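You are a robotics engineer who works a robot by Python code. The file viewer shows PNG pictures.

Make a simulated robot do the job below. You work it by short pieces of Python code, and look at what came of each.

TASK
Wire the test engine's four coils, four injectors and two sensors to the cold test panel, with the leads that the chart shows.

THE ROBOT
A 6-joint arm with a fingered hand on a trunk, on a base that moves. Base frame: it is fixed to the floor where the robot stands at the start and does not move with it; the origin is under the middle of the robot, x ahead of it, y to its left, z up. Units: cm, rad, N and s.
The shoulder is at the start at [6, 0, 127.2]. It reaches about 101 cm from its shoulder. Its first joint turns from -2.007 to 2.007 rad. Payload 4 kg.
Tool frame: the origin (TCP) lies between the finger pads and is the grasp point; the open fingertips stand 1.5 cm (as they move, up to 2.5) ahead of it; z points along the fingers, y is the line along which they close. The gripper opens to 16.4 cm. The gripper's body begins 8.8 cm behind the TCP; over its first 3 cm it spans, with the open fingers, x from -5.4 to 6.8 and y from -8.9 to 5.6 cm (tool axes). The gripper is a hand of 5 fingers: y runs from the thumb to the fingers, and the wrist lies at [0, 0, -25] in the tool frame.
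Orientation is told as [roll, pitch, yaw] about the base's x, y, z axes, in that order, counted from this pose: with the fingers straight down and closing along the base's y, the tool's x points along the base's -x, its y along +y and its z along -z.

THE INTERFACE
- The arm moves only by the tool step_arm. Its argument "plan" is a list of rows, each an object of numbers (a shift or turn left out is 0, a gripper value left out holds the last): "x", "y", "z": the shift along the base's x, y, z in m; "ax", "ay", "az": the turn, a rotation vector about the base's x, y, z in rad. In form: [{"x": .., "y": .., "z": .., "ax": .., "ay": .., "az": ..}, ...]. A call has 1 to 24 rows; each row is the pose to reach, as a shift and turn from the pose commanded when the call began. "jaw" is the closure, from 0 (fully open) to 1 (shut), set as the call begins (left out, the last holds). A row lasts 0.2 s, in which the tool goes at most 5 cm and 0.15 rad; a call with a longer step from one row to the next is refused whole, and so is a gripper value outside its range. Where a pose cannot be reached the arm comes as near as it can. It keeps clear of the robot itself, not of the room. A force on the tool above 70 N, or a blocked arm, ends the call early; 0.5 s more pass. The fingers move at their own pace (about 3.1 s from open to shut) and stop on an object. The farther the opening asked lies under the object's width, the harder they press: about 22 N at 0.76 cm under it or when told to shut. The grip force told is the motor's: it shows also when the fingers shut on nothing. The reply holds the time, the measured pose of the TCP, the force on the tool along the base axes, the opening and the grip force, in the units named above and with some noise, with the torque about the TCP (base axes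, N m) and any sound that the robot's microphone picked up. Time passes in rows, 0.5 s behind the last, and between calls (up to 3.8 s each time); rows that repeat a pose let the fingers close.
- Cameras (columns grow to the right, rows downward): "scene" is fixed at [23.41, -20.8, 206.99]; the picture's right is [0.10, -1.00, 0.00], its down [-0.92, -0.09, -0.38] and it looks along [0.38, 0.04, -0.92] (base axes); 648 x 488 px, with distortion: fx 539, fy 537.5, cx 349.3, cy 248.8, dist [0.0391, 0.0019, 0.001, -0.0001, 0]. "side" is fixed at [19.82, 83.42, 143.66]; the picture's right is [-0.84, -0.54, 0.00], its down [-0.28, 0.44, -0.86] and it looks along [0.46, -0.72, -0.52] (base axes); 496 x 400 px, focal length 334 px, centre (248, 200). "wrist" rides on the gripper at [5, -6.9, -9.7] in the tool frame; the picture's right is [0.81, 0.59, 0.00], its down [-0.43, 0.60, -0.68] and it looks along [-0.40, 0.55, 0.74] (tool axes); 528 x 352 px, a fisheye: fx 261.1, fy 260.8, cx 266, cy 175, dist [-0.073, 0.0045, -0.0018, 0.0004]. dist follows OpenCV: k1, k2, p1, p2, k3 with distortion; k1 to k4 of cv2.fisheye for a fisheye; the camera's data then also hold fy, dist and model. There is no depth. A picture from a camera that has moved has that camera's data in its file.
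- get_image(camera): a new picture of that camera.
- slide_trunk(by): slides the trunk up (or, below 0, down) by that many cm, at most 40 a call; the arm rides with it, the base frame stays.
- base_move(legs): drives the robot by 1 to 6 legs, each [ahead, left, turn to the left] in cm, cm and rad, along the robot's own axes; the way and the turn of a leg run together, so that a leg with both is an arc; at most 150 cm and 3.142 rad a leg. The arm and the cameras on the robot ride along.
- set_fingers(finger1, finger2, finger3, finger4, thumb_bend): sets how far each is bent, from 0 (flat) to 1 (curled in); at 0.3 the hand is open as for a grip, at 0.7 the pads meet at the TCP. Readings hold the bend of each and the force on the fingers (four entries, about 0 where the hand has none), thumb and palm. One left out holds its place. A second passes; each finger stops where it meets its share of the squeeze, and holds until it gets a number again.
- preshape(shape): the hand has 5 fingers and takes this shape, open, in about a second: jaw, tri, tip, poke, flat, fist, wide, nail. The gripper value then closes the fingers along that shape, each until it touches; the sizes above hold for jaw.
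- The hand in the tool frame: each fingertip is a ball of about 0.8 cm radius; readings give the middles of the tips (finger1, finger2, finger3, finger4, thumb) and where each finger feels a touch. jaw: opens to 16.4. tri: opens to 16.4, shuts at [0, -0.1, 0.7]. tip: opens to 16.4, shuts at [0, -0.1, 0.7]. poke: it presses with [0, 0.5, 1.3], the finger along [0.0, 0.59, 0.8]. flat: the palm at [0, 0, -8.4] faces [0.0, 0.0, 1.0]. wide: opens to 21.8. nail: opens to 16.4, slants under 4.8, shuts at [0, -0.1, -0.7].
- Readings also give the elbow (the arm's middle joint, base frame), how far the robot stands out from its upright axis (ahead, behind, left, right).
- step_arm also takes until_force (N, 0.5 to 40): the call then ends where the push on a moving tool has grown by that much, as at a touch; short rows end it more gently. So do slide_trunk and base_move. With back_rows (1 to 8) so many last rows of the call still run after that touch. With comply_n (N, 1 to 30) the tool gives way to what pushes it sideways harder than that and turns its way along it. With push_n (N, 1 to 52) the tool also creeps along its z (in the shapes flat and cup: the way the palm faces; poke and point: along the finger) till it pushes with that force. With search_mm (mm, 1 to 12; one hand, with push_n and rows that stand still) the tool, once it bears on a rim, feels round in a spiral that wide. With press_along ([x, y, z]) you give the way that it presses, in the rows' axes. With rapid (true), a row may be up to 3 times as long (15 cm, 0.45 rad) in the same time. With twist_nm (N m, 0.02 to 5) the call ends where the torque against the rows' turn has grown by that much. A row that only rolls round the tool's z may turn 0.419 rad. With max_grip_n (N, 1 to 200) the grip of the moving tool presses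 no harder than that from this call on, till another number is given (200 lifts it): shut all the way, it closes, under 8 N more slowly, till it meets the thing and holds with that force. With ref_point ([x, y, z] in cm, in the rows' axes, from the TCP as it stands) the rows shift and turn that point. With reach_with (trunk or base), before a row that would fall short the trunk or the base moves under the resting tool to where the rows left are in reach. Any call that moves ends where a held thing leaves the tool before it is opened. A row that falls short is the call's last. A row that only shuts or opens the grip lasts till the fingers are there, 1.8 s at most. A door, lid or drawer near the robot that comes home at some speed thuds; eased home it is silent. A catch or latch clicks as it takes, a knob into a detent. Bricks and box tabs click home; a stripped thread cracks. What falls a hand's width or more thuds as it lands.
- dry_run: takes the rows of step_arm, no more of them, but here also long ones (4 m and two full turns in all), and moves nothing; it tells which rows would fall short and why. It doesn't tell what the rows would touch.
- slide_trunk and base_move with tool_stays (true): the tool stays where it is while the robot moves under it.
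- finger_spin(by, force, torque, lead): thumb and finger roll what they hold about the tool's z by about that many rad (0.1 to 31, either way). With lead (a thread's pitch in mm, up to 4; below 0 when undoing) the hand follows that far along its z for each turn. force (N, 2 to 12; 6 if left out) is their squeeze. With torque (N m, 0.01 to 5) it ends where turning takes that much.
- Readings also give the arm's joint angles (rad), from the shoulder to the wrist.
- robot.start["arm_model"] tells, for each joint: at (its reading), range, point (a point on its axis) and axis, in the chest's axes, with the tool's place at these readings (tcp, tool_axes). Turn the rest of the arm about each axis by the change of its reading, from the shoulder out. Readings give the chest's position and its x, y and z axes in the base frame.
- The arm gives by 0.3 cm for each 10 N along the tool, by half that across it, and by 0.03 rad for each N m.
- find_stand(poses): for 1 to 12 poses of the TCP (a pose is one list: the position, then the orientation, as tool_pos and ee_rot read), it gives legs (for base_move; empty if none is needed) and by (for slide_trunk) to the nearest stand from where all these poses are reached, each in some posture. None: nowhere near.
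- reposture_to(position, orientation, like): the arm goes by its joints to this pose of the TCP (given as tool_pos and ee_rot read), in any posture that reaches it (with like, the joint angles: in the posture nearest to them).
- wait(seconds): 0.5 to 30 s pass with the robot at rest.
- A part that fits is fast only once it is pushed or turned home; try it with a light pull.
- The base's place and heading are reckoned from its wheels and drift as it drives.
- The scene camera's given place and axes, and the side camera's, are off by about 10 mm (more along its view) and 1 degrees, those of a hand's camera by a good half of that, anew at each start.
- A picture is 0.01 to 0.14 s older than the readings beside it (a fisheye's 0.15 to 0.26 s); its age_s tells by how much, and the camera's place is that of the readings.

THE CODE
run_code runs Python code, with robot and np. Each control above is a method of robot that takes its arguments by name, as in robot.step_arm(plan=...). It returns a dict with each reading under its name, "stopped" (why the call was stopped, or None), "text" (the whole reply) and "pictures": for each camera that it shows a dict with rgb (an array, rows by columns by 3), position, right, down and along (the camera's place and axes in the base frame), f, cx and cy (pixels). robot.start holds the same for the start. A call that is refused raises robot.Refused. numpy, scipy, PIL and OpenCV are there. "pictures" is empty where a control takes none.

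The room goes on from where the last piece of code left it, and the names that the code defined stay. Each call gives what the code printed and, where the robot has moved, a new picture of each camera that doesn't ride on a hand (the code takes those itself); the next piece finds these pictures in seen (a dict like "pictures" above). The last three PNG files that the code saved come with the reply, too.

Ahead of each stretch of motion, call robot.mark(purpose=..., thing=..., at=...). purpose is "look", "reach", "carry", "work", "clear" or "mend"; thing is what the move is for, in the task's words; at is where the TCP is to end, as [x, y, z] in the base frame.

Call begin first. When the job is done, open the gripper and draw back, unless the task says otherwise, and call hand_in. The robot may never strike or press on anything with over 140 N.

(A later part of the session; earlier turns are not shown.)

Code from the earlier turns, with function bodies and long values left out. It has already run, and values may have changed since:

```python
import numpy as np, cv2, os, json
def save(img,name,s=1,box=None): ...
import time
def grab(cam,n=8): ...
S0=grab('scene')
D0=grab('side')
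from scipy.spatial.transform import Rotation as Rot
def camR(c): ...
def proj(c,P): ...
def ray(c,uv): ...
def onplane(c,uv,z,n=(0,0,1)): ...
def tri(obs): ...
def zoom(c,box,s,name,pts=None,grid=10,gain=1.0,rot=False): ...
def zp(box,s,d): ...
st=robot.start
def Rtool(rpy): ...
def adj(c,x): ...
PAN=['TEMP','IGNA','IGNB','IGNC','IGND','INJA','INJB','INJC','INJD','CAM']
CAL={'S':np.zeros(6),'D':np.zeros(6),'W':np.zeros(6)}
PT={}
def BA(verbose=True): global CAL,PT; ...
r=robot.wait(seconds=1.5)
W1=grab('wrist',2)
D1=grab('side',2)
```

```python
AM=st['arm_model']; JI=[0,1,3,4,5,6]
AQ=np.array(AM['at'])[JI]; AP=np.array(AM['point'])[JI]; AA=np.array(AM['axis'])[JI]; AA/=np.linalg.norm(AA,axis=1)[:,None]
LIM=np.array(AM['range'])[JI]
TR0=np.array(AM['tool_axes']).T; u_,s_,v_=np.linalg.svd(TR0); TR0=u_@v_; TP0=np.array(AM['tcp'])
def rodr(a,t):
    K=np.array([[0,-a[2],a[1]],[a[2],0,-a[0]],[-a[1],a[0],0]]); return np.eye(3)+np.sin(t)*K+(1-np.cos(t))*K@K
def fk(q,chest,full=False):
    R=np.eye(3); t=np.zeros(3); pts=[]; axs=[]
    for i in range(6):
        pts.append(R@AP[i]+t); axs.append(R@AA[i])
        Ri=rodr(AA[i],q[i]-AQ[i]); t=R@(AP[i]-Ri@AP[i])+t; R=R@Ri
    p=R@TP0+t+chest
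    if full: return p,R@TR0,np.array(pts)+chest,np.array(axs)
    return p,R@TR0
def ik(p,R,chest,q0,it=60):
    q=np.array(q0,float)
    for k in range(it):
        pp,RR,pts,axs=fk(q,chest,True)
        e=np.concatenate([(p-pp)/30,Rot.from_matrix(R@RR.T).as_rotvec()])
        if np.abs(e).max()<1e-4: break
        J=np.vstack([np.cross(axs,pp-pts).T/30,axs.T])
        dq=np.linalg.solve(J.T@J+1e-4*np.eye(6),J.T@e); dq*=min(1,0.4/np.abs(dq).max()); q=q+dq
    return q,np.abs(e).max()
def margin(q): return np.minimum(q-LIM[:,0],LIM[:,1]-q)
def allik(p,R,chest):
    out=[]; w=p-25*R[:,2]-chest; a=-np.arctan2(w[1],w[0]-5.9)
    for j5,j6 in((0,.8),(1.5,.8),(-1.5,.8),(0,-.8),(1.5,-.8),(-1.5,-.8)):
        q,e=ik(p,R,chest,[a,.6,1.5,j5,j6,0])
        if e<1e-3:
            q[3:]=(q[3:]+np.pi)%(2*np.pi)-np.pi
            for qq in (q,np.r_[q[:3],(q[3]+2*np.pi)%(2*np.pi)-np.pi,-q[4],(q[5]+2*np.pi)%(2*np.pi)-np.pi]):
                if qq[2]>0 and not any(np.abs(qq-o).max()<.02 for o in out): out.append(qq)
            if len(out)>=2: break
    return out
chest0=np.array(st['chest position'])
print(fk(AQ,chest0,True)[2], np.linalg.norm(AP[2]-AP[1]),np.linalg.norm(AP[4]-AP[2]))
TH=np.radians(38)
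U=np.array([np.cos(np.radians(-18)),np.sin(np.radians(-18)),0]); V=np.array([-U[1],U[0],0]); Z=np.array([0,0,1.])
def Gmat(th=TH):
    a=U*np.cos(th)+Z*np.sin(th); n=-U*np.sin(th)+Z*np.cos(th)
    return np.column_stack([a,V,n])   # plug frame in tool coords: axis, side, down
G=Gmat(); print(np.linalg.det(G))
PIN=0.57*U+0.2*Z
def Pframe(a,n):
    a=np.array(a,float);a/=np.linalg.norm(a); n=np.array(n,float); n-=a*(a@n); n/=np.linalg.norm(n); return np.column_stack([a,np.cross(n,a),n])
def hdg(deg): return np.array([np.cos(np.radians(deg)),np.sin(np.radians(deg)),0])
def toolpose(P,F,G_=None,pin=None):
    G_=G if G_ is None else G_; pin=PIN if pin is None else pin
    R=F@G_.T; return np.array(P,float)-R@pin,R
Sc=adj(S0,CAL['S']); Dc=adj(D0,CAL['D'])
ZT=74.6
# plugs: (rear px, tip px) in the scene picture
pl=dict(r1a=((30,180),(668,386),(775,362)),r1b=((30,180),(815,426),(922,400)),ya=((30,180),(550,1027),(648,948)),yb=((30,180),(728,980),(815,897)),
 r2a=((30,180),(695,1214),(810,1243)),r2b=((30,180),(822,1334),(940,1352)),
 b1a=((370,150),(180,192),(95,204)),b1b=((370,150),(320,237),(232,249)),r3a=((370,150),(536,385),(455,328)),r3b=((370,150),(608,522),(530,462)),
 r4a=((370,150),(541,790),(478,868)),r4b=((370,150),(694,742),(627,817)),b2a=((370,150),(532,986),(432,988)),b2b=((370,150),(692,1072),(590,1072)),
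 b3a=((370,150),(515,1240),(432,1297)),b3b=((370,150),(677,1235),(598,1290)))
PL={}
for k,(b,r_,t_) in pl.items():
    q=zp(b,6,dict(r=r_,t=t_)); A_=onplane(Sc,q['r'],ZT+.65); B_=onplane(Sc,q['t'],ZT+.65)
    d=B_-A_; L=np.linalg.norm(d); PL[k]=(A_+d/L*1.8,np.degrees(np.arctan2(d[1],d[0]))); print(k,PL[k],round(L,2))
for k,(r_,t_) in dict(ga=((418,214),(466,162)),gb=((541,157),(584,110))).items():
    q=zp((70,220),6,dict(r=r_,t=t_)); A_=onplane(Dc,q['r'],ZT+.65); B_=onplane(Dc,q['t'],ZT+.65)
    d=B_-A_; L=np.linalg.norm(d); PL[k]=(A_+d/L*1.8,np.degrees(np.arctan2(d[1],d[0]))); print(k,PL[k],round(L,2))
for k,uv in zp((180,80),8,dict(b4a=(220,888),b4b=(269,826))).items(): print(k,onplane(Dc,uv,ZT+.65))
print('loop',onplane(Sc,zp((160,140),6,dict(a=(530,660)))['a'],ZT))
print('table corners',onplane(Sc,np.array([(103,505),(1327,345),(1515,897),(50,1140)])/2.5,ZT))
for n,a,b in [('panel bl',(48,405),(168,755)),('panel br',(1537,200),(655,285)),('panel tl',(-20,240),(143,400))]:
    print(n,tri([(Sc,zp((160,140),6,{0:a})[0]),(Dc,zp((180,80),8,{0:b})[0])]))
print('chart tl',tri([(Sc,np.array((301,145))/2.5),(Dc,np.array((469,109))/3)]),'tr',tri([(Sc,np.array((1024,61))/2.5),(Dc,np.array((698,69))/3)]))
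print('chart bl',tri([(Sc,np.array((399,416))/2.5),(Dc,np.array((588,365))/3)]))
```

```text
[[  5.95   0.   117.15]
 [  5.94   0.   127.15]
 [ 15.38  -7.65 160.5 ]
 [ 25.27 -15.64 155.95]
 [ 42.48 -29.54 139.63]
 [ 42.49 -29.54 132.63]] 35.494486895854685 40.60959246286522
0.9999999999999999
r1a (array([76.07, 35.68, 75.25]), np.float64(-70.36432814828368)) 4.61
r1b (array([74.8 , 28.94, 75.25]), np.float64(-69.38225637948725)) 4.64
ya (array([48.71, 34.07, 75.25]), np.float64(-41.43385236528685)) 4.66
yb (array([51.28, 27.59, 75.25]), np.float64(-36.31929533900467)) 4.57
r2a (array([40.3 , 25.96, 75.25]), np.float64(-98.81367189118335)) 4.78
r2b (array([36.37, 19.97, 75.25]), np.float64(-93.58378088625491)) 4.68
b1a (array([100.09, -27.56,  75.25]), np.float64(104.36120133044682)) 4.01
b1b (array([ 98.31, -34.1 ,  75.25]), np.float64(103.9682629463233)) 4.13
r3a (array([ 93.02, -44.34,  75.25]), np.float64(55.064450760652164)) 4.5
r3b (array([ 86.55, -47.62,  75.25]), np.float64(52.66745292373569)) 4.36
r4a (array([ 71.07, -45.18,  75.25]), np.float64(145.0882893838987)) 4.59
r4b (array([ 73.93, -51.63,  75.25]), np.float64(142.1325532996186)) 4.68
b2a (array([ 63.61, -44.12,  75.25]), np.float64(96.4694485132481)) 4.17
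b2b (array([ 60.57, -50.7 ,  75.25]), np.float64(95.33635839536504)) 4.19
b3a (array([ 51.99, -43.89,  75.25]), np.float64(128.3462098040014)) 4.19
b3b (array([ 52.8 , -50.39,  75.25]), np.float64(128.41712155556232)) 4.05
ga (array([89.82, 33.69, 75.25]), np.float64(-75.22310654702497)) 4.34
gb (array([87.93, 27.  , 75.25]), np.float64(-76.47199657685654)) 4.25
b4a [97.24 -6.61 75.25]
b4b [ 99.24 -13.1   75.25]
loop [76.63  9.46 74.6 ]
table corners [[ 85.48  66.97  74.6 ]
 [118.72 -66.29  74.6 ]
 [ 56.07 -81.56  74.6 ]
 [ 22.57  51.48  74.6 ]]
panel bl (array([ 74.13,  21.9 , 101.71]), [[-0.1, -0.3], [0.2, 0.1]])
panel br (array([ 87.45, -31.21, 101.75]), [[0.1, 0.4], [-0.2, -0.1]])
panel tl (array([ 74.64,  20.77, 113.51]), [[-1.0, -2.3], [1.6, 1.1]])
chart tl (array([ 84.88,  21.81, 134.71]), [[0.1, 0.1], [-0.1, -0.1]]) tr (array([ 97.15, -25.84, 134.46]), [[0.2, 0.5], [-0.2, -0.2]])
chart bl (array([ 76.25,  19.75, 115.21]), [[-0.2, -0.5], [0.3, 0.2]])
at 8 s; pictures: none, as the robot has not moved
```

```python
def setframe():
    global O,E,L,YAW,BF
    Q=np.array([PT[n] for n in PAN]); O=Q.mean(0); d=Q[0]-Q[-1]; d[2]=0; L=d/np.linalg.norm(d); E=np.array([L[1],-L[0],0]); YAW=np.degrees(np.arctan2(E[1],E[0])); BF=np.array([E,L,[0,0,1]]); O=O*[1,1,0]
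setframe()
def tob(P): return (np.array(P,float)-O)@BF.T
def frb(b): return np.array(b,float)@BF+O
for n in PT: print(n,tob(PT[n]),end='; ')
print()
for n in PL: print(n,tob(PL[n][0]),round(PL[n][1]-YAW),end='; ')
def T2(a,b): 
    P,e=tri([(Sc,zp((160,140),6,{0:a})[0]),(Dc,zp((180,80),8,{0:b})[0])]); return tob(P),e
print('\ncover back-left',T2((243,783),(558,975)),'groove',T2((335,835),(650,925)),'base front-left',T2((275,1440),(1064,1548)))
zc=T2((335,835),(650,925))[0][2]
print('cover',tob(onplane(Sc,list(zp((160,140),6,dict(a=(243,783),b=(1468,607),c=(275,1290))).values()),zc-.5)))
print('base',tob(onplane(Dc,list(zp((180,80),8,dict(a=(470,1435),b=(1060,1575))).values()),ZT)))
print('panel back-bottom-left',tob(onplane(Dc,np.array((492,505))/3,101.7)),'top back',tob(onplane(Dc,np.array((471,357))/3,114.5)))
print('table',tob([[85.48,66.97,74.6],[118.72,-66.29,74.6],[56.07,-81.56,74.6],[22.57,51.48,74.6]]))
print('post L',tob(onplane(Sc,list(zp((160,140),6,dict(a=(362,587),b=(445,573))).values()),ZT+.3)),'post R',tob(onplane(Sc,list(zp((160,140),6,dict(a=(1240,460),b=(1330,448))).values()),ZT+.3)))
print('loop',tob(onplane(Sc,list(zp((160,140),6,dict(a=(516,640),b=(555,668),c=(600,550),d=(660,620),e=(545,630))).values()),ZT+.2)), 'b4',tob([[97.24,-6.61,75.25],[99.24,-13.1,75.25]]))
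print('robot',tob([0,0,0]))
DOWN=np.array([0,0,-1.])
def test(name,P,F):
    p,R=toolpose(P,F); s=''
    for dz in(-30,-15,0,15):
        sol=allik(p,R,chest0+[0,0,dz])
        if sol:
            q=max(sol,key=lambda q:margin(q).min()); s+=' | %d: %s m%.2f'%(dz,np.round(q,1),margin(q).min())
        else: s+=' | %d: none'%dz
    print(name,s)
for k,(P,h) in PL.items(): test(k,P,Pframe(hdg(h),DOWN))
for k in PAN: test(k,PT[k]-1.4*E,Pframe(E,DOWN))
for k in ['c1','c2','c3','c4','temp','cam','i1','i2','i3','i4']: test(k,PT[k]+[0,0,1.4],Pframe(DOWN,-E))
```

```text
CAM [  0.   -23.08 104.87]; IGNA [  0.    17.95 104.86]; IGNB [  0.    12.82 104.86]; IGNC [ -0.     7.69 104.87]; IGND [  0.     2.56 104.86]; INJA [ -0.    -2.57 104.87]; INJB [ -0.    -7.69 104.87]; INJC [ -0.   -12.82 104.87]; INJD [  0.   -17.95 104.86]; TEMP [  0.    23.08 104.86]; c1 [-23.05  15.21  96.43]; c2 [-23.04   4.67  96.44]; c3 [-23.03  -5.88  96.43]; c4 [-23.03 -16.4   96.44]; cam [-27.53 -20.88  96.  ]; fLfl [ 0.19 22.97 74.51]; fLfr [ 0.13 16.27 74.5 ]; fRbl [ 13.83 -16.38  74.51]; fRfl [  0.21 -16.41  74.51]; fRfr [  0.21 -23.19  74.5 ]; i1 [-36.2   15.2   85.38]; i2 [-36.19   4.66  85.38]; i3 [-36.17  -5.88  85.38]; i4 [-36.16 -16.39  85.38]; oil [-15.74 -12.84  95.21]; r1a [ 5.53 39.94 75.39]; r1b [ 2.62 33.74 75.37]; r2a [-31.76  39.23  75.39]; r2b [-37.09  34.43  75.39]; temp [-27.61  20.51  96.08]; ya [-21.4   45.13  75.4 ]; yb [-20.48  38.29  75.4 ]; 
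r1a [ 5.38 40.12 75.25] -84; r1b [ 2.51 33.9  75.25] -83; ya [-21.54  45.23  75.25] -56; yb [-20.63  38.33  75.25] -50; r2a [-31.68  39.42  75.25] -113; r2b [-36.94  34.57  75.25] -108; b1a [ 13.26 -27.07  75.25] 90; b1b [  9.93 -32.97  75.25] 90; r3a [  2.31 -41.62  75.25] 41; r3b [ -4.77 -43.22  75.25] 39; r4a [-19.19 -37.08  75.25] 131; r4b [-17.99 -44.03  75.25] 128; b2a [-26.16 -34.22  75.25] 82; b2b [-30.71 -39.86  75.25] 81; b3a [-37.37 -31.17  75.25] 114; b3b [-38.17 -37.67  75.25] 114; ga [18.24 34.84 75.25] -89; gb [14.77 28.81 75.25] -91; 
cover back-left (array([-12.25,  22.99,  93.21]), [[0.1, 0.7], [-0.5, -0.3]]) groove (array([-14.83,  19.68,  93.81]), [[-0.1, -0.3], [0.2, 0.1]]) base front-left (array([-32.95,  27.03,  75.92]), [[-0.0, 0.4], [-0.3, -0.1]])
cover [[-12.13  22.99  93.31]
 [-12.16 -23.29  93.31]
 [-31.23  22.81  93.31]]
base [[-10.54  27.28  74.6 ]
 [-33.04  27.05  74.6 ]]
panel back-bottom-left [ 11.25  27.66 101.7 ] top back [ 13.59  24.37 114.5 ]
table [[ 22.14  68.17  74.6 ]
 [ 21.88 -69.17  74.6 ]
 [-42.61 -68.7   74.6 ]
 [-42.64  68.5   74.6 ]]
post L [[ 4.07 21.53 74.9 ]
 [ 4.18 17.87 74.9 ]] post R [[  4.26 -17.93  74.9 ]
 [  4.22 -22.06  74.9 ]]
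loop [[ 0.5  15.06 74.8 ]
 [-1.1  13.48 74.8 ]
 [ 4.29 11.01 74.8 ]
 [ 0.48  8.72 74.8 ]
 [ 0.78 13.76 74.8 ]] b4 [[ 15.6   -6.05  75.25]
 [ 15.96 -12.83  75.25]]
robot [-77.09  24.08   0.  ]
r1a  | -30: none | -15: none | 0: none | 15: none
r1b  | -30: none | -15: none | 0: none | 15: none
ya  | -30: [-1.   0.7  1.8 -0.8  1.  -2.2] m0.42 | -15: [-1.   1.   1.7 -0.9  0.9 -1.9] m0.56 | 0: [-1.   1.4  1.4 -1.   0.8 -1.8] m0.62 | 15: [-1.   1.8  0.9 -1.   0.8 -1.9] m0.59
yb  | -30: [-0.9  0.6  1.9 -1.   0.8 -2.2] m0.57 | -15: [-0.9  0.9  1.8 -1.2  0.7 -1.9] m0.69 | 0: [-0.9  1.3  1.6 -1.3  0.7 -1.7] m0.73 | 15: [-0.9  1.7  1.1 -1.3  0.7 -1.7] m0.72
r2a  | -30: [-0.8  0.7  1.7 -0.3  1.3 -1.6] m0.07 | -15: [-0.8  1.   1.6 -0.4  1.1 -1.6] m0.28 | 0: [-0.8  1.4  1.3 -0.4  1.  -1.5] m0.37 | 15: [-0.8  1.9  0.8 -0.4  1.1 -1.6] m0.30
r2b  | -30: [-0.9  0.5  2.  -0.4  1.2 -1.6] m0.22 | -15: [-0.9  0.9  1.9 -0.5  1.  -1.5] m0.45 | 0: [-0.9  1.3  1.6 -0.5  0.8 -1.4] m0.56 | 15: [-0.9  1.7  1.2 -0.5  0.9 -1.4] m0.55
b1a  | -30: none | -15: none | 0: none | 15: none
b1b  | -30: none | -15: none | 0: none | 15: none
r3a  | -30: none | -15: none | 0: none | 15: none
r3b  | -30: none | -15: none | 0: none | 15: none
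r4a  | -30: none | -15: none | 0: none | 15: none
r4b  | -30: none | -15: none | 0: none | 15: none
b2a  | -30: none | -15: none | 0: none | 15: none
b2b  | -30: none | -15: none | 0: none | 15: none
b3a  | -30: none | -15: none | 0: none | 15: none
b3b  | -30: none | -15: none | 0: none | 15: none
ga  | -30: none | -15: none | 0: none | 15: none
gb  | -30: none | -15: none | 0: none | 15: none
TEMP  | -30: [-0.3  0.3  1.5 -0.   0.7  1.9] m0.60 | -15: [-0.3  0.4  1.7 -0.   0.3  1.9] m0.73 | 0: [-0.3  0.7  1.8 -0.1  0.   2. ] m0.79 | 15: [-0.3  1.   1.7  0.  -0.2  1.9] m0.90
IGNA  | -30: [-0.2  0.3  1.5  0.1  0.7  1.8] m0.61 | -15: [-0.2  0.4  1.7  0.2  0.3  1.7] m0.74 | 0: [-0.2  0.7  1.8  0.8  0.1  1. ] m0.80 | 15: [-0.2  1.   1.7 -0.3 -0.2  2.1] m0.88
IGNB  | -30: [-0.1  0.3  1.5  0.2  0.7  1.6] m0.63 | -15: [-0.1  0.4  1.7  0.3  0.4  1.5] m0.75 | 0: [-0.1  0.7  1.7  1.   0.1  0.7] m0.83 | 15: [-0.1  1.   1.6 -0.6 -0.2  2.4] m0.62
IGNC  | -30: [0.  0.3 1.4 0.2 0.7 1.5] m0.66 | -15: [0.  0.5 1.6 0.4 0.4 1.3] m0.78 | 0: [0.  0.7 1.7 1.  0.2 0.6] m0.87 | 15: [ 0.   1.   1.6  2.2  0.2 -0.5] m0.70
IGND  | -30: [0.1 0.4 1.4 0.3 0.8 1.4] m0.64 | -15: [0.1 0.5 1.6 0.5 0.5 1.2] m0.82 | 0: [0.1 0.7 1.6 1.  0.3 0.6] m0.93 | 15: [ 0.1  1.1  1.5  1.9  0.2 -0.3] m1.01
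INJA  | -30: [0.2 0.5 1.3 0.4 0.8 1.3] m0.59 | -15: [0.2 0.6 1.5 0.5 0.5 1.1] m0.88 | 0: [0.2 0.8 1.6 1.  0.3 0.6] m1.01 | 15: [ 0.2  1.1  1.4  1.6  0.3 -0. ] m1.13
INJB  | -30: [0.3 0.5 1.2 0.4 0.9 1.2] m0.53 | -15: [0.3 0.6 1.4 0.6 0.6 1. ] m0.82 | 0: [0.3 0.8 1.4 0.9 0.4 0.6] m1.02 | 15: [0.3 1.1 1.3 1.3 0.3 0.1] m1.10
INJC  | -30: [0.3 0.6 1.  0.4 1.  1.2] m0.45 | -15: [0.3 0.7 1.3 0.6 0.7 0.9] m0.74 | 0: [0.3 0.9 1.3 0.8 0.5 0.6] m0.94 | 15: [0.3 1.2 1.2 1.1 0.4 0.3] m1.03
INJD  | -30: [0.4 0.8 0.8 0.4 1.1 1.1] m0.35 | -15: [0.4 0.8 1.1 0.6 0.8 0.9] m0.65 | 0: [0.4 1.  1.2 0.8 0.6 0.7] m0.85 | 15: [0.4 1.3 1.  1.  0.5 0.4] m0.95
CAM  | -30: [0.5 1.  0.4 0.4 1.2 1.2] m0.17 | -15: [0.5 0.9 0.9 0.5 0.9 0.9] m0.54 | 0: [0.5 1.1 1.  0.7 0.7 0.7] m0.74 | 15: [0.5 1.4 0.8 0.8 0.6 0.6] m0.75
c1  | -30: [-0.1  0.8  1.  -0.1  2.2  1.7] m-0.83 | -15: [-0.1  0.9  1.1 -0.1  2.   1.8] m-0.56 | 0: [-0.1  1.2  1.  -0.1  1.8  1.8] m-0.38 | 15: [-0.1  1.6  0.7 -0.1  1.8  1.8] m-0.34
c2  | -30: [ 0.   0.9  0.9 -0.3  2.3  1.5] m-0.86 | -15: [ 0.   1.   1.  -0.2  2.   1.6] m-0.60 | 0: [ 0.   1.3  0.9 -0.2  1.8  1.7] m-0.43 | 15: [ 0.   1.7  0.4 -0.2  1.9  1.7] m-0.46
c3  | -30: [ 0.2  1.1  0.5 -0.5  2.4  1.3] m-0.97 | -15: [ 0.2  1.2  0.7 -0.4  2.1  1.4] m-0.68 | 0: [ 0.2  1.4  0.6 -0.3  2.   1.5] m-0.55 | 15: none
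c4  | -30: none | -15: none | 0: none | 15: none
temp  | -30: [-0.2  0.6  1.3 -0.   2.1  1.8] m-0.72 | -15: [-0.2  0.8  1.4 -0.   1.9  1.9] m-0.44 | 0: [-0.2  1.1  1.3 -0.   1.7  1.9] m-0.24 | 15: [-0.2  1.4  1.  -0.   1.6  1.9] m-0.15
cam  | -30: none | -15: none | 0: none | 15: none
i1  | -30: [-0.1  0.5  1.7 -0.1  1.8  1.8] m-0.37 | -15: [-0.1  0.8  1.7 -0.1  1.5  1.8] m-0.11 | 0: [-0.1  1.2  1.5 -0.1  1.4  1.8] m0.06 | 15: [-0.1  1.6  1.2 -0.1  1.3  1.8] m0.09
i2  | -30: [ 0.1  0.6  1.6 -0.3  1.8  1.6] m-0.38 | -15: [ 0.1  0.9  1.6 -0.2  1.6  1.7] m-0.14 | 0: [ 0.1  1.2  1.4 -0.3  1.4  1.7] m0.01 | 15: [ 0.1  1.6  1.  -0.3  1.4  1.7] m0.03
i3  | -30: [ 0.2  0.7  1.5 -0.4  1.8  1.5] m-0.41 | -15: [ 0.2  1.   1.4 -0.4  1.6  1.6] m-0.19 | 0: [ 0.2  1.3  1.2 -0.4  1.5  1.6] m-0.06 | 15: [ 0.2  1.7  0.8 -0.4  1.5  1.6] m-0.09
i4  | -30: [ 0.4  0.9  1.2 -0.5  1.9  1.3] m-0.46 | -15: [ 0.4  1.1  1.1 -0.5  1.7  1.4] m-0.28 | 0: [ 0.4  1.4  0.9 -0.5  1.6  1.5] m-0.19 | 15: none
at 8 s; pictures: none, as the robot has not moved
```

```python
for z in (70,75,80,90):
    print(z,'white corner',tob(onplane(Sc,np.array([(1378,997),(1618,908),(1440,1215),(1350,965)])/2.5,z)).round(0).tolist(), 'side',tob(onplane(Dc,np.array([(1140,328),(1063,697),(1488,780)])/3,z)).round(0).tolist())
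print('legs on floor',tob(onplane(Sc,np.array([(380,1115),(1262,965),(290,1130)])/2.5,0)))
print('base rim',[tob(onplane(Dc,np.array([(1010,1170),(1215,1018)])/3,z)).round(0).tolist() for z in (15,25,35)])
print('board',tri([(Sc,np.array((88,584))/2.5),(Dc,np.array((122,888))/3)]),tri([(Sc,np.array((77,745))/2.5),(Dc,np.array((440,1200))/3)]))
S1=grab('scene',2)
zoom(S1,(0,330,648,488),2.5,'a.png',gain=1.8,grid=50)
zoom(D1,(300,100,496,400),4,'b.png',gain=1.6,grid=50)
def best(P,F,b,dzs=(-30,-20,-10,0,10,18)):
    p,R=toolpose(P,F); o=(-9,None,None)
    for dz in dzs:
        ch=frb([b[0],b[1],127.1+dz])
        for q in allik(p,R,ch):
            m=margin(q).min()
            if m>o[0]: o=(m,dz,q)
    return o
POSES={k:(P,Pframe(hdg(h),DOWN)) for k,(P,h) in PL.items()}
POSES.update({k:(PT[k]-1.4*E,Pframe(E,DOWN)) for k in ['TEMP','IGND','CAM']})
POSES.update({k:(PT[k]+[0,0,1.4],Pframe(DOWN,E)) for k in ['c1','c2','c3','c4','temp','cam','i1','i2','i3','i4']})
stands=[(-77,24),(-68,24),(-62,28),(-68,0),(-75,-20),(-68,-20),(-62,-25),(-62,-10)]
print('     ',stands)
for k,(P,F) in POSES.items(): print('%5s'%k,'  '.join('%5.2f/%4s'%best(P,F,b,(-25,-10,5,18))[:2] for b in stands))
```

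```text
70 white corner [[-49.0, -55.0, 70.0], [-45.0, -81.0, 70.0], [-69.0, -54.0, 70.0], [-46.0, -53.0, 70.0]] side [[-50.0, -168.0, 70.0], [-43.0, -5.0, 70.0], [-88.0, -6.0, 70.0]]
75 white corner [[-50.0, -53.0, 75.0], [-45.0, -78.0, 75.0], [-68.0, -52.0, 75.0], [-47.0, -51.0, 75.0]] side [[-49.0, -150.0, 75.0], [-43.0, 2.0, 75.0], [-85.0, 2.0, 75.0]]
80 white corner [[-50.0, -51.0, 80.0], [-46.0, -75.0, 80.0], [-68.0, -50.0, 80.0], [-47.0, -49.0, 80.0]] side [[-48.0, -132.0, 80.0], [-43.0, 9.0, 80.0], [-81.0, 9.0, 80.0]]
90 white corner [[-51.0, -47.0, 90.0], [-47.0, -69.0, 90.0], [-67.0, -47.0, 90.0], [-48.0, -45.0, 90.0]] side [[-47.0, -96.0, 90.0], [-42.0, 23.0, 90.0], [-75.0, 23.0, 90.0]]
legs on floor [[-37.73  63.95   0.  ]
 [-37.31 -65.8    0.  ]
 [-37.61  76.35   0.  ]]
base rim [[[-48.0, 22.0, 15.0], [-74.0, -11.0, 15.0]], [[-47.0, 28.0, 25.0], [-71.0, -2.0, 25.0]], [[-47.0, 34.0, 35.0], [-68.0, 6.0, 35.0]]]
board (array([76.46, 62.67, 87.17]), [[-15.3, -21.7], [29.8, 10.6]]) (array([58.4 , 62.73, 71.06]), [[0.9, 4.8], [-5.2, -3.0]])
      [(-77, 24), (-68, 24), (-62, 28), (-68, 0), (-75, -20), (-68, -20), (-62, -25), (-62, -10)]
  r1a -9.00/None  -0.06/ -25   0.25/ -10  -9.00/None  -9.00/None  -9.00/None  -9.00/None  -9.00/None
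  r1b -9.00/None   0.23/ -10   0.42/   5  -9.00/None  -9.00/None  -9.00/None  -9.00/None  -9.00/None
   ya  0.62/   5   0.67/   5   0.74/   5   0.18/ -10  -9.00/None  -9.00/None  -9.00/None  -0.20/ -25
   yb  0.73/   5   0.75/   5   0.75/  18   0.41/   5  -9.00/None  -9.00/None  -9.00/None   0.19/ -10
  r2a  0.37/   5   0.54/   5   0.70/   5  -0.03/ -10  -9.00/None  -9.00/None  -9.00/None  -0.34/ -10
  r2b  0.58/   5   0.72/   5   0.85/  18   0.21/   5  -9.00/None  -9.00/None  -9.00/None  -0.01/ -10
  b1a -9.00/None  -9.00/None  -9.00/None  -9.00/None  -9.00/None  -9.00/None   0.14/ -10  -9.00/None
  b1b -9.00/None  -9.00/None  -9.00/None  -9.00/None  -9.00/None  -9.00/None   0.17/ -10  -9.00/None
  r3a -9.00/None  -9.00/None  -9.00/None   0.24/ -25   0.64/ -10   0.71/   5   0.79/   5   0.60/   5
  r3b -9.00/None  -9.00/None  -9.00/None   0.41/ -10   0.72/   5   0.76/   5   0.78/   5   0.65/   5
  r4a -9.00/None  -9.00/None  -9.00/None  -0.27/ -10   0.01/ -10   0.20/   5   0.43/   5   0.17/   5
  r4b -9.00/None  -9.00/None  -9.00/None  -9.00/None  -0.16/ -10   0.06/ -10   0.31/   5  -0.01/ -10
  b2a -9.00/None  -9.00/None  -9.00/None   0.30/   5   0.60/   5   0.68/   5   0.77/  18   0.59/   5
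  b2b -9.00/None  -9.00/None  -9.00/None   0.20/   5   0.58/   5   0.65/   5   0.76/  18   0.52/   5
  b3a -9.00/None  -0.52/ -25  -9.00/None   0.37/   5   0.62/   5   0.74/   5   0.88/  18   0.67/   5
  b3b -9.00/None  -9.00/None  -9.00/None   0.21/   5   0.53/   5   0.65/   5   0.80/  18   0.54/   5
   ga -9.00/None  -9.00/None  -9.00/None  -9.00/None  -9.00/None  -9.00/None  -9.00/None  -9.00/None
   gb -9.00/None  -9.00/None   0.02/ -25  -9.00/None  -9.00/None  -9.00/None  -9.00/None  -9.00/None
 TEMP  0.94/  18   0.63/  18   0.45/  18   0.84/  18   0.67/  18   0.93/  18   0.80/  18   0.87/  18
 IGND  0.95/   5   0.72/  18   0.65/  18   0.63/  18   1.07/  18   0.83/  18   0.75/  18   0.52/  18
  CAM  0.79/   5   0.92/  18   0.86/  18   0.67/  18   0.87/  18   0.63/  18   0.45/  18   0.50/  18
   c1  0.30/  18   0.09/  18   0.07/  18   0.26/  18   0.61/   5   0.54/  18   0.46/ -25   0.40/  18
   c2  0.42/  18   0.28/  18   0.32/  18   0.07/  18   0.49/  18   0.42/  18   0.46/  18   0.19/  18
   c3  0.54/  18   0.46/  18   0.48/  18   0.05/  18   0.35/  18   0.24/  18   0.29/  18  -0.08/  18
   c4  0.68/   5   0.56/  18   0.56/   5   0.22/  18   0.24/  18   0.06/  18   0.03/  18  -0.10/  18
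 temp  0.15/  18  -0.10/  18  -0.15/  18   0.32/  18   0.62/   5   0.48/   5   0.33/ -25   0.42/  18
  cam  0.64/ -10   0.57/   5   0.53/  18   0.27/  18   0.10/  18  -0.11/  18  -0.17/  18  -0.02/  18
   i1  0.00/   5  -0.05/  18   0.31/  18   0.24/  18   0.49/   5   0.31/   5   0.15/ -25   0.16/   5
   i2  0.25/   5   0.27/  18   0.43/  18  -0.11/  18   0.38/  18   0.38/  18   0.16/   5   0.17/  18
   i3  0.44/   5   0.43/  18   0.49/  18  -0.18/  18   0.19/   5   0.21/  18   0.17/   5   0.20/  18
   i4  0.54/   5   0.51/   5   0.50/  18   0.20/  18  -0.08/  18  -0.15/  18   0.19/  18   0.18/  18
at 8 s; pictures: a.png, b.png
```

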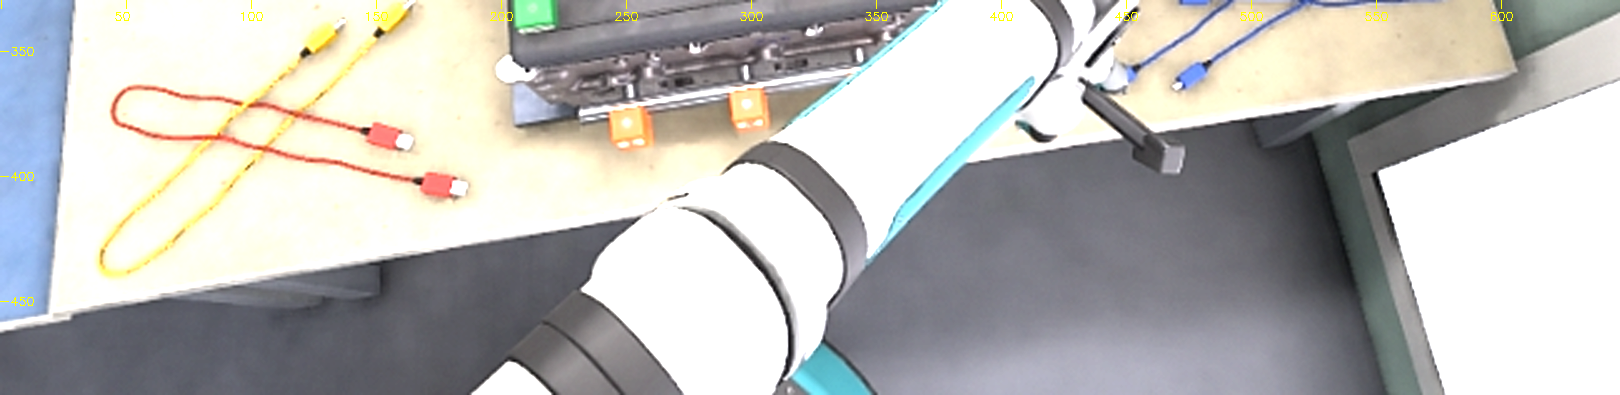

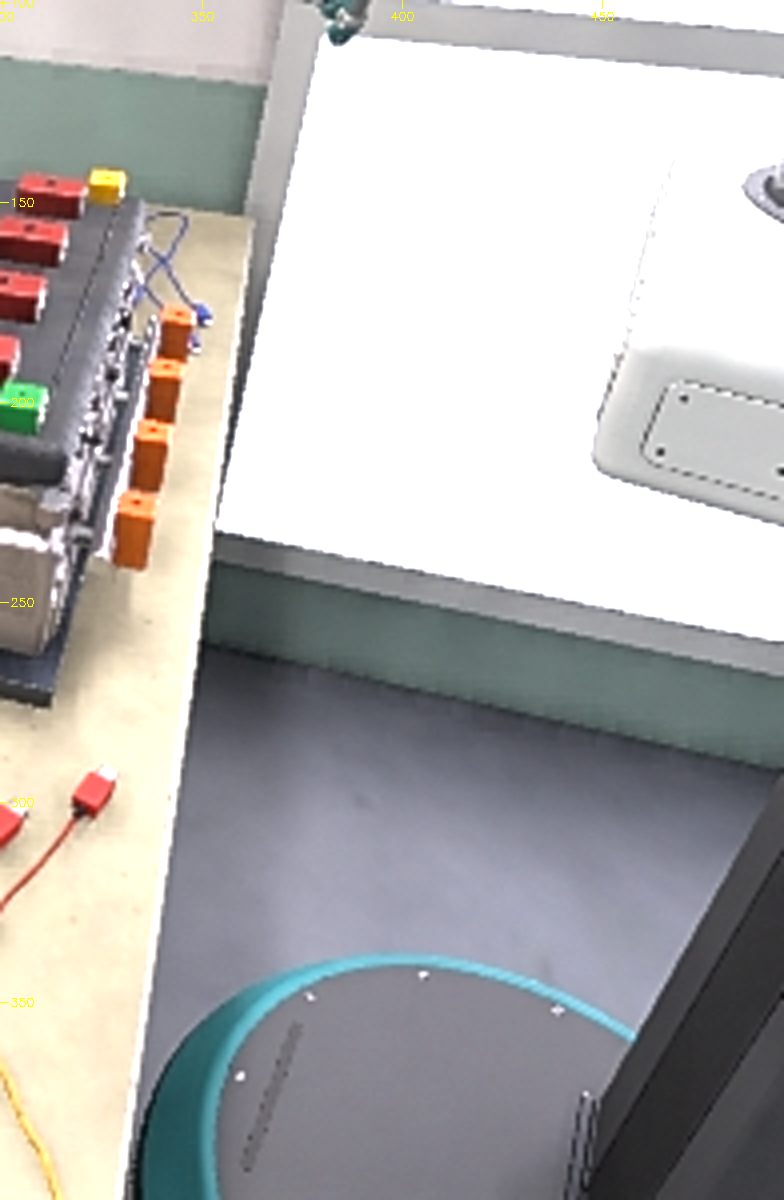

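```python
for y in (9,12,15): print('chest',y,onplane(Dc,np.array([(1347,655),(1372,565),(1420,395)])/3,y,n=(0,1,0)).round(0).tolist())
def Rz(a): return Rot.from_euler('z',a).as_matrix()
def allik2(p,R,cp,cy):
    M=Rz(cy); return allik(M.T@(p-cp),M.T@R,np.zeros(3))
def best2(P,Fs,b,hd,dzs=(-20,-8,5,18)):
    o=(-9,None,None)
    for F in Fs:
        p,R=toolpose(P,F)
        for dz in dzs:
            for q in allik2(p,R,frb([b[0],b[1],127.1+dz]),np.radians(hd)):
                m=margin(q).min()
                if m>o[0]: o=(m,dz,q)
    return o
def bh(d): return hdg(d+YAW)
LP={k:(PL[k][0],[Pframe(hdg(PL[k][1]),DOWN)]) for k in ['r1a','r1b','r2a','r2b','ya','yb','ga','gb']}
LP.update({k:(PT[k]-1.4*E,[Pframe(E,DOWN)]) for k in ['TEMP','IGNA','IGND','INJA']})
LP.update({k:(PT[k]+[0,0,1.4],[Pframe(DOWN,E)]) for k in ['c1','c2']})
LP.update({k+str(a):(PT[k]+[0,0,1.4],[Pframe(DOWN,bh(a))]) for k in ['temp','i1'] for a in (-45,-75)})
stands=[(-64,33,14),(-60,35,14),(-57,35,14),(-60,40,14),(-64,42,14),(-57,35,0),(-57,35,35)]
print('     ',stands)
for k,(P,F) in LP.items(): print('%7s'%k,'  '.join('%5.2f/%4s'%best2(P,F,b,b[2])[:2] for b in stands))
```

```text
chest 9 [[15.0, 9.0, 103.0], [16.0, 9.0, 110.0], [17.0, 9.0, 122.0]]
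chest 12 [[16.0, 12.0, 104.0], [16.0, 12.0, 111.0], [17.0, 12.0, 123.0]]
chest 15 [[16.0, 15.0, 106.0], [16.0, 15.0, 113.0], [17.0, 15.0, 124.0]]
      [(-64, 33, 14), (-60, 35, 14), (-57, 35, 14), (-60, 40, 14), (-64, 42, 14), (-57, 35, 0), (-57, 35, 35)]
    r1a  0.32/  -8   0.43/  -8   0.49/   5   0.50/   5   0.44/  -8   0.46/   5   0.51/   5
    r1b  0.47/   5   0.57/   5   0.61/   5   0.62/   5   0.58/   5   0.60/   5   0.63/   5
    r2a  0.76/   5   0.82/  18   0.87/  18   0.86/  18   0.80/  18   0.86/  18   0.88/  18
    r2b  0.88/  18   0.90/  18   0.86/  18   0.86/  18   0.86/  18   0.88/  18   0.85/  18
     ya  0.75/  18   0.76/  18   0.78/  18   0.74/  18   0.73/  18   0.78/  18   0.76/  18
     yb  0.72/  18   0.69/  18   0.69/  18   0.63/  18   0.64/  18   0.71/  18   0.66/  18
     ga -9.00/None   0.06/ -20   0.18/  -8   0.14/ -20  -9.00/None   0.14/ -20   0.20/  -8
     gb  0.07/ -20   0.26/  -8   0.36/  -8   0.32/  -8   0.18/ -20   0.33/  -8   0.37/  -8
   TEMP  0.54/  18   0.44/  18   0.36/  18   0.49/  18   0.63/  18   0.35/  18   0.39/  18
   IGNA  0.58/  18   0.49/  18   0.42/  18   0.56/  18   0.71/  18   0.40/  18   0.46/  18
   IGND  0.83/  18   0.76/  18   0.69/  18   0.88/  18   0.97/  18   0.66/  18   0.75/  18
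   INJA  0.94/  18   0.89/  18   0.81/  18   0.93/  18   0.93/  18   0.78/  18   0.73/  -8
     c1  0.24/  18   0.28/  18   0.26/  18   0.37/  18   0.41/  18   0.24/  18   0.29/  18
     c2  0.43/  18   0.45/  18   0.45/  18   0.50/  18   0.53/  18   0.43/  18   0.29/  18
temp-45  0.09/  18  -0.06/  18  -0.14/  18  -0.12/  18   0.01/  18  -0.08/  18  -0.18/  18
temp-75  0.35/  18   0.27/  18   0.22/  18   0.26/  18   0.34/  18   0.23/  18   0.22/  18
  i1-45 -0.22/  18  -0.28/  18  -0.22/  18  -0.14/  18  -0.08/  18  -0.28/  18  -0.17/  18
  i1-75  0.30/  18   0.18/  18   0.12/  18   0.05/  18   0.14/   5   0.20/  18   0.04/  18
at 8 s; pictures: none, as the robot has not moved
```

```python
# obstacles in the bench frame: lo, hi
BOX={'table':([-42.7,-69,70],[22,69,ZT]),'engine':([-31.5,-23.4,ZT],[-12,23.4,93.8]),'ebase':([-33.2,-27.3,ZT],[-10.4,27.3,76.3]),
 'elugs':([-31.5,-25,ZT],[-12,25,91]),'panel':([0,-27.6,101.6],[13.6,27.6,115.2]),'postL':([4,17.8,ZT],[9,22,102]),'postR':([4,-22,ZT],[9,-17.8,102]),
 'ch1':([1.3,-25,115],[8,25,121]),'ch2':([4,-25,121],[10,25,128]),'ch3':([7,-25,128],[12,25,135]),'oil':([-17.8,-14.9,93],[-13.7,-10.8,95.3]),
 'wall':([-200,-90,0],[100,-72,250]),'frameL':([17,62,ZT],[23,69,220]),'frameR':([17,-69,ZT],[23,-62,220]),'board':([-25,69,ZT],[10,110,110]),'rail':([-35,-20,ZT],[-31,20,84])}
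for k in ('c1','c2','c3','c4'): b=tob(PT[k]); BOX[k]=([b[0]-3.8,b[1]-1.9,93],[b[0]+2.8,b[1]+1.9,b[2]])
for k in ('temp','cam'): b=tob(PT[k]); BOX[k]=([b[0]-1.6,b[1]-1.6,93],[b[0]+1.6,b[1]+1.6,b[2]])
for k in ('i1','i2','i3','i4'): b=tob(PT[k]); BOX[k]=([b[0]-1.5,b[1]-1.5,79],[b[0]+1.5,b[1]+1.5,b[2]])
def rad(az,r,z): return [r*np.cos(np.radians(az)),r*np.sin(np.radians(az)),z]
HS=[];HN=[]
def hs(n,p,r): HS.append(list(p)+[r]); HN.append(n)
for n,az in (('th',-90),('f2',54)):
    hs(n+'tip',rad(az,2.2,.3),.8); hs(n+'dip',rad(az,3.4,-1.5),.9); hs(n+'pip',rad(az,5.0,-4.2),1.1); hs(n+'pp',rad(az,4.8,-6.7),1.)
for n,az in (('f3',126),('f4',198)):
    hs(n+'tip',rad(az,-.7,-2.1),.8); hs(n+'dip',rad(az,1.7,-2.1),.85); hs(n+'pip',rad(az,4.1,-4.2),1.05); hs(n+'pp',rad(az,4.3,-6.7),1.)
hs('f1pip',rad(-18,2.4,-4.2),1.05)
for az in (-90,-18,54,126,198): hs('kn',rad(az,4.3,-9.4),1.35); hs('lobe',rad(az,3.2,-11),2.)
hs('palm',[0,0,-13],4.); hs('flange',[0,0,-16.5],3.7); hs('hous',[0,0,-20],4.5); hs('cam',[5.6,-7.7,-10.7],1.7); hs('cam',[4.9,-6.8,-9.6],1.0)
HS=np.array(HS)
STAND=dict(pos=frb([-60,37,0]),yaw=np.radians(YAW))
def chestof(dz,stand=None):
    s=stand or STAND; return s['pos']+[0,0,127.1+dz],s['yaw']
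def fkw(q,cp,cy):
    p,R,pts,axs=fk(q,np.zeros(3),True); M=Rz(cy); return M@p+cp,M@R,pts@M.T+cp,axs@M.T
def spheres(q,cp,cy):
    p,R,pts,axs=fkw(q,cp,cy); C=[HS[:,:3]@R.T+p]; r=[HS[:,3]]; nm=list(HN)
    w=pts[4]; C.append([w+1.5*axs[4],w-1.5*axs[4]]); r.append([4.7,4.7]); nm+=['wrist']*2
    t=np.linspace(.1,1,9); C.append(w+np.outer(t,pts[2]-w)); r.append(3.8+2.5*t); nm+=['fore']*9
    return np.vstack(C),np.concatenate(r),nm
def clear(q,cp,cy,skip=(),skipn=(),top=1):
    C,r,nm=spheres(q,cp,cy); B=tob(C); out=[]
    ok=np.array([not any(n.startswith(s) for s in skipn) for n in nm])
    for k,(lo,hi) in BOX.items():
        if k in skip: continue
        d=np.maximum(np.array(lo)-B,B-np.array(hi)); d=np.linalg.norm(np.maximum(d,0),axis=1)+np.minimum(d.max(1),0)-r; d[~ok]=99
        i=d.argmin(); out.append((round(float(d[i]),1),k,nm[i]))
    out.sort(); return out[0] if top==1 else out[:top]
def ikw(p,R,cp,cy,q0):
    M=Rz(cy); return ik(M.T@(p-cp),M.T@R,np.zeros(3),q0)
def leanpose(P,head,tilt,roll,pin=PIN):
    R=Pframe(bh(head),DOWN)@Gmat(np.radians(tilt)).T@Rz(np.radians(roll)); return np.array(P)-R@pin,R
res=[]
for hp in ((1.2,12.3),(3,9.6),(5,6.5)):
  for head in (-80,-70,-60,-45,-30,-15,0,20):
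    for tilt in (15,20,25,30,38,44):
      for roll in (-60,-30,0,30,60):
        p,R=leanpose(frb([hp[0],hp[1],ZT+.8]),head,tilt,roll); cp,cy=chestof(8)
        q,e=ikw(p,R,cp,cy,[.4,1.3,1.2,0.1,.4,1.5])
        if e>1e-3: continue
        c=clear(q,cp,cy,skip=('table',)); t=clear(q,cp,cy,skip=[k for k in BOX if k!='table'],skipn=('thtip','f2tip'))
        if t[0]>.3: res.append((c,hp,head,tilt,roll,q.round(1).tolist()))
res.sort(reverse=True)
for hp in ((1.2,12.3),(3,9.6),(5,6.5)):
    for r_ in [x for x in res if x[1]==hp][:8]: print(r_)
```

```text
((1.4, 'engine', 'wrist'), (1.2, 12.3), -15, 20, 60, [0.4, 1.4, 1.4, 2.0, 0.1, 0.8])
((1.3, 'engine', 'wrist'), (1.2, 12.3), -15, 20, 30, [0.4, 1.4, 1.4, 2.1, 0.1, 0.2])
((1.2, 'engine', 'wrist'), (1.2, 12.3), 20, 20, -60, [0.5, 1.5, 1.3, 1.0, 0.3, -1.0])
((1.2, 'engine', 'wrist'), (1.2, 12.3), -15, 20, -60, [0.5, 1.4, 1.4, 1.9, 0.1, -1.2])
((1.0, 'engine', 'wrist'), (1.2, 12.3), 20, 20, 60, [0.5, 1.5, 1.3, 1.1, 0.3, 1.0])
((1.0, 'engine', 'wrist'), (1.2, 12.3), 20, 20, -30, [0.5, 1.5, 1.3, 1.0, 0.3, -0.5])
((1.0, 'engine', 'wrist'), (1.2, 12.3), -45, 25, 30, [0.3, 1.4, 1.4, -2.1, 0.2, 5.0])
((0.9, 'postL', 'cam'), (1.2, 12.3), -30, 20, -60, [0.4, 1.4, 1.4, -2.3, 0.0, 3.2])
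((1.4, 'panel', 'wrist'), (3, 9.6), -30, 25, 60, [0.4, 1.5, 1.3, 0.4, -0.1, 2.6])
((1.3, 'engine', 'wrist'), (3, 9.6), -30, 25, 30, [0.4, 1.5, 1.3, 0.4, -0.1, 2.1])
((1.2, 'engine', 'wrist'), (3, 9.6), -30, 25, 0, [0.4, 1.5, 1.3, 0.4, -0.1, 1.6])
((1.1, 'engine', 'wrist'), (3, 9.6), -15, 25, 60, [0.5, 1.5, 1.3, 2.4, 0.1, 0.4])
((0.8, 'engine', 'wrist'), (3, 9.6), -15, 25, 30, [0.5, 1.5, 1.3, 2.4, 0.1, -0.2])
((0.8, 'engine', 'wrist'), (3, 9.6), -15, 25, -60, [0.5, 1.5, 1.3, 2.3, 0.1, -1.6])
((0.7, 'engine', 'wrist'), (3, 9.6), -15, 25, 0, [0.5, 1.5, 1.3, -0.8, -0.1, 2.5])
((0.7, 'engine', 'wrist'), (3, 9.6), -45, 30, 30, [0.4, 1.5, 1.4, 0.9, -0.3, 1.9])
((1.1, 'postL', 'wrist'), (5, 6.5), -60, 38, -30, [0.3, 1.6, 1.2, -1.9, 0.4, 3.9])
((1.1, 'engine', 'wrist'), (5, 6.5), -30, 30, 30, [0.5, 1.5, 1.3, 0.2, -0.2, 2.3])
((1.0, 'engine', 'wrist'), (5, 6.5), 0, 25, 0, [0.6, 1.5, 1.1, 1.2, 0.2, 0.2])
((1.0, 'engine', 'wrist'), (5, 6.5), -30, 30, 0, [0.5, 1.5, 1.3, 0.2, -0.2, 1.8])
((0.9, 'postL', 'wrist'), (5, 6.5), -60, 38, 0, [0.3, 1.6, 1.2, -1.9, 0.4, 4.4])
((0.9, 'panel', 'wrist'), (5, 6.5), 0, 25, 30, [0.6, 1.5, 1.2, 1.2, 0.2, 0.7])
((0.9, 'panel', 'wrist'), (5, 6.5), 0, 25, -30, [0.6, 1.5, 1.1, 1.2, 0.2, -0.3])
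((0.9, 'engine', 'wrist'), (5, 6.5), -30, 30, -30, [0.5, 1.5, 1.3, 0.2, -0.2, 1.2])
at 8 s; pictures: none, as the robot has not moved
```

```python
HS0=HS.copy()
def tipz(r): return float(np.interp(r,[1.4,3.45,4.2,7.56,9,11.7],[0.03,.68,.9,.85,.7,-1.13]))
def sethand(rth=2.2,rf2=2.2):
    global HS
    HS=HS0.copy()
    for n,az,r in (('th',-90,rth),('f2',54,rf2)):
        f=(r-2.2)/6.8
        for s,(a,b) in dict(tip=((2.2,.3),(9,.7)),dip=((3.4,-1.5),(8.5,-1.5)),pip=((5,-4.2),(7.3,-4.7)),pp=((4.8,-6.7),(5.9,-7))).items():
            HS[HN.index(n+s),:3]=rad(az,a[0]+f*(b[0]-a[0]),a[1]+f*(b[1]-a[1]))
res=[]
t0=time.time()
for fn,az in (('th',-90),('f2',54)):
  for rr in (6,9):
    sethand(*( (rr,3.5) if fn=='th' else (3.5,rr))); pin=np.array(rad(az,rr,tipz(rr)))
    for head in (-95,-85,-75,-65,-50,-30):
      for tilt in (20,35,45,55,65):
        for roll in range(-180,180,30):
            p,R=leanpose(frb([1.2,12.3,ZT+.8]),head,tilt,roll,pin); cp,cy=chestof(8)
            if (HS[:,:3]@R.T+p-np.outer(HS[:,3],[0,0,1]))[[not n.startswith(fn+'tip') and not n.startswith(fn+'dip') for n in HN],2].min()<ZT+1: continue
            q,e=ikw(p,R,cp,cy,[.3,1.3,1.2,-1,.6,0])
            if e>1e-3 or abs(q[4])>1.3: continue
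            c=clear(q,cp,cy,skip=('table',))
            q[3:]=(q[3:]+np.pi)%(2*np.pi)-np.pi
            res.append((c,fn,rr,head,tilt,roll,q.round(1).tolist()))
sethand()
res.sort(reverse=True); print(time.time()-t0)
for r_ in res[:25]: print(r_)
```

```text
3.7867703437805176
((2.0, 'postL', 'kn'), 'f2', 6, -30, 35, 120, [0.4, 1.4, 1.5, -3.0, 0.3, 0.8])
((1.8, 'engine', 'hous'), 'th', 6, -30, 35, -90, [0.4, 1.4, 1.5, -3.0, 0.3, -2.9])
((1.7, 'engine', 'wrist'), 'f2', 9, -50, 45, 120, [0.3, 1.4, 1.5, -2.4, 0.6, 0.6])
((1.3, 'panel', 'wrist'), 'th', 9, -30, 35, -90, [0.5, 1.4, 1.4, -3.0, 0.3, -2.9])
((1.2, 'postL', 'cam'), 'th', 9, -50, 45, -90, [0.4, 1.4, 1.5, -2.5, 0.6, -3.0])
((1.1, 'postL', 'cam'), 'th', 6, -85, 35, -30, [0.2, 1.5, 1.4, -1.5, 0.6, -2.2])
((1.1, 'engine', 'hous'), 'th', 6, -65, 20, -30, [0.4, 1.4, 1.5, -1.4, 0.2, -2.8])
((1.1, 'engine', 'hous'), 'f2', 9, -30, 45, 120, [0.4, 1.4, 1.5, -3.0, 0.6, 0.8])
((0.9, 'engine', 'hous'), 'th', 6, -30, 20, -30, [0.5, 1.4, 1.4, 0.3, -0.0, 1.1])
((0.8, 'postL', 'cam'), 'th', 6, -50, 35, -90, [0.4, 1.4, 1.5, -2.3, 0.4, 3.1])
((0.8, 'panel', 'wrist'), 'th', 6, -75, 20, -30, [0.4, 1.4, 1.4, -1.3, 0.3, -2.8])
((0.8, 'engine', 'hous'), 'th', 9, -75, 35, -60, [0.4, 1.4, 1.5, -1.8, 0.5, -2.7])
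((0.7, 'panel', 'wrist'), 'f2', 9, -30, 35, 120, [0.4, 1.4, 1.4, -3.0, 0.3, 0.7])
((0.6, 'panel', 'wrist'), 'th', 9, -50, 20, -60, [0.5, 1.4, 1.3, -1.0, 0.1, 2.2])
((0.6, 'panel', 'wrist'), 'th', 9, -65, 20, -60, [0.5, 1.4, 1.4, -1.1, 0.2, 2.6])
((0.6, 'engine', 'hous'), 'th', 6, -50, 20, -30, [0.5, 1.4, 1.4, -1.7, 0.1, -2.8])
((0.5, 'postL', 'lobe'), 'th', 6, -30, 35, -120, [0.4, 1.4, 1.5, -2.9, 0.3, 2.8])
((0.5, 'panel', 'wrist'), 'th', 9, -75, 20, -60, [0.5, 1.4, 1.4, -1.1, 0.3, 2.8])
((0.5, 'elugs', 'cam'), 'f2', 9, -30, 35, 150, [0.5, 1.4, 1.5, -3.1, 0.3, 1.4])
((0.4, 'panel', 'wrist'), 'th', 9, -85, 35, -60, [0.3, 1.4, 1.5, -1.6, 0.6, -2.8])
((0.4, 'engine', 'hous'), 'th', 9, -30, 45, -90, [0.5, 1.4, 1.5, -3.0, 0.6, -2.9])
((0.4, 'elugs', 'cam'), 'f2', 6, -65, 45, 120, [0.3, 1.4, 1.4, -2.0, 0.6, 0.5])
((0.3, 'panel', 'wrist'), 'f2', 6, -50, 35, 120, [0.4, 1.4, 1.4, -2.3, 0.4, 0.4])
((0.3, 'elugs', 'hous'), 'th', 6, -65, 65, -90, [0.1, 1.6, 1.4, -2.1, 1.1, -3.0])
((0.2, 'panel', 'wrist'), 'th', 9, -85, 20, -60, [0.4, 1.4, 1.4, -1.0, 0.4, 2.9])
at 8 s; pictures: none, as the robot has not moved
```

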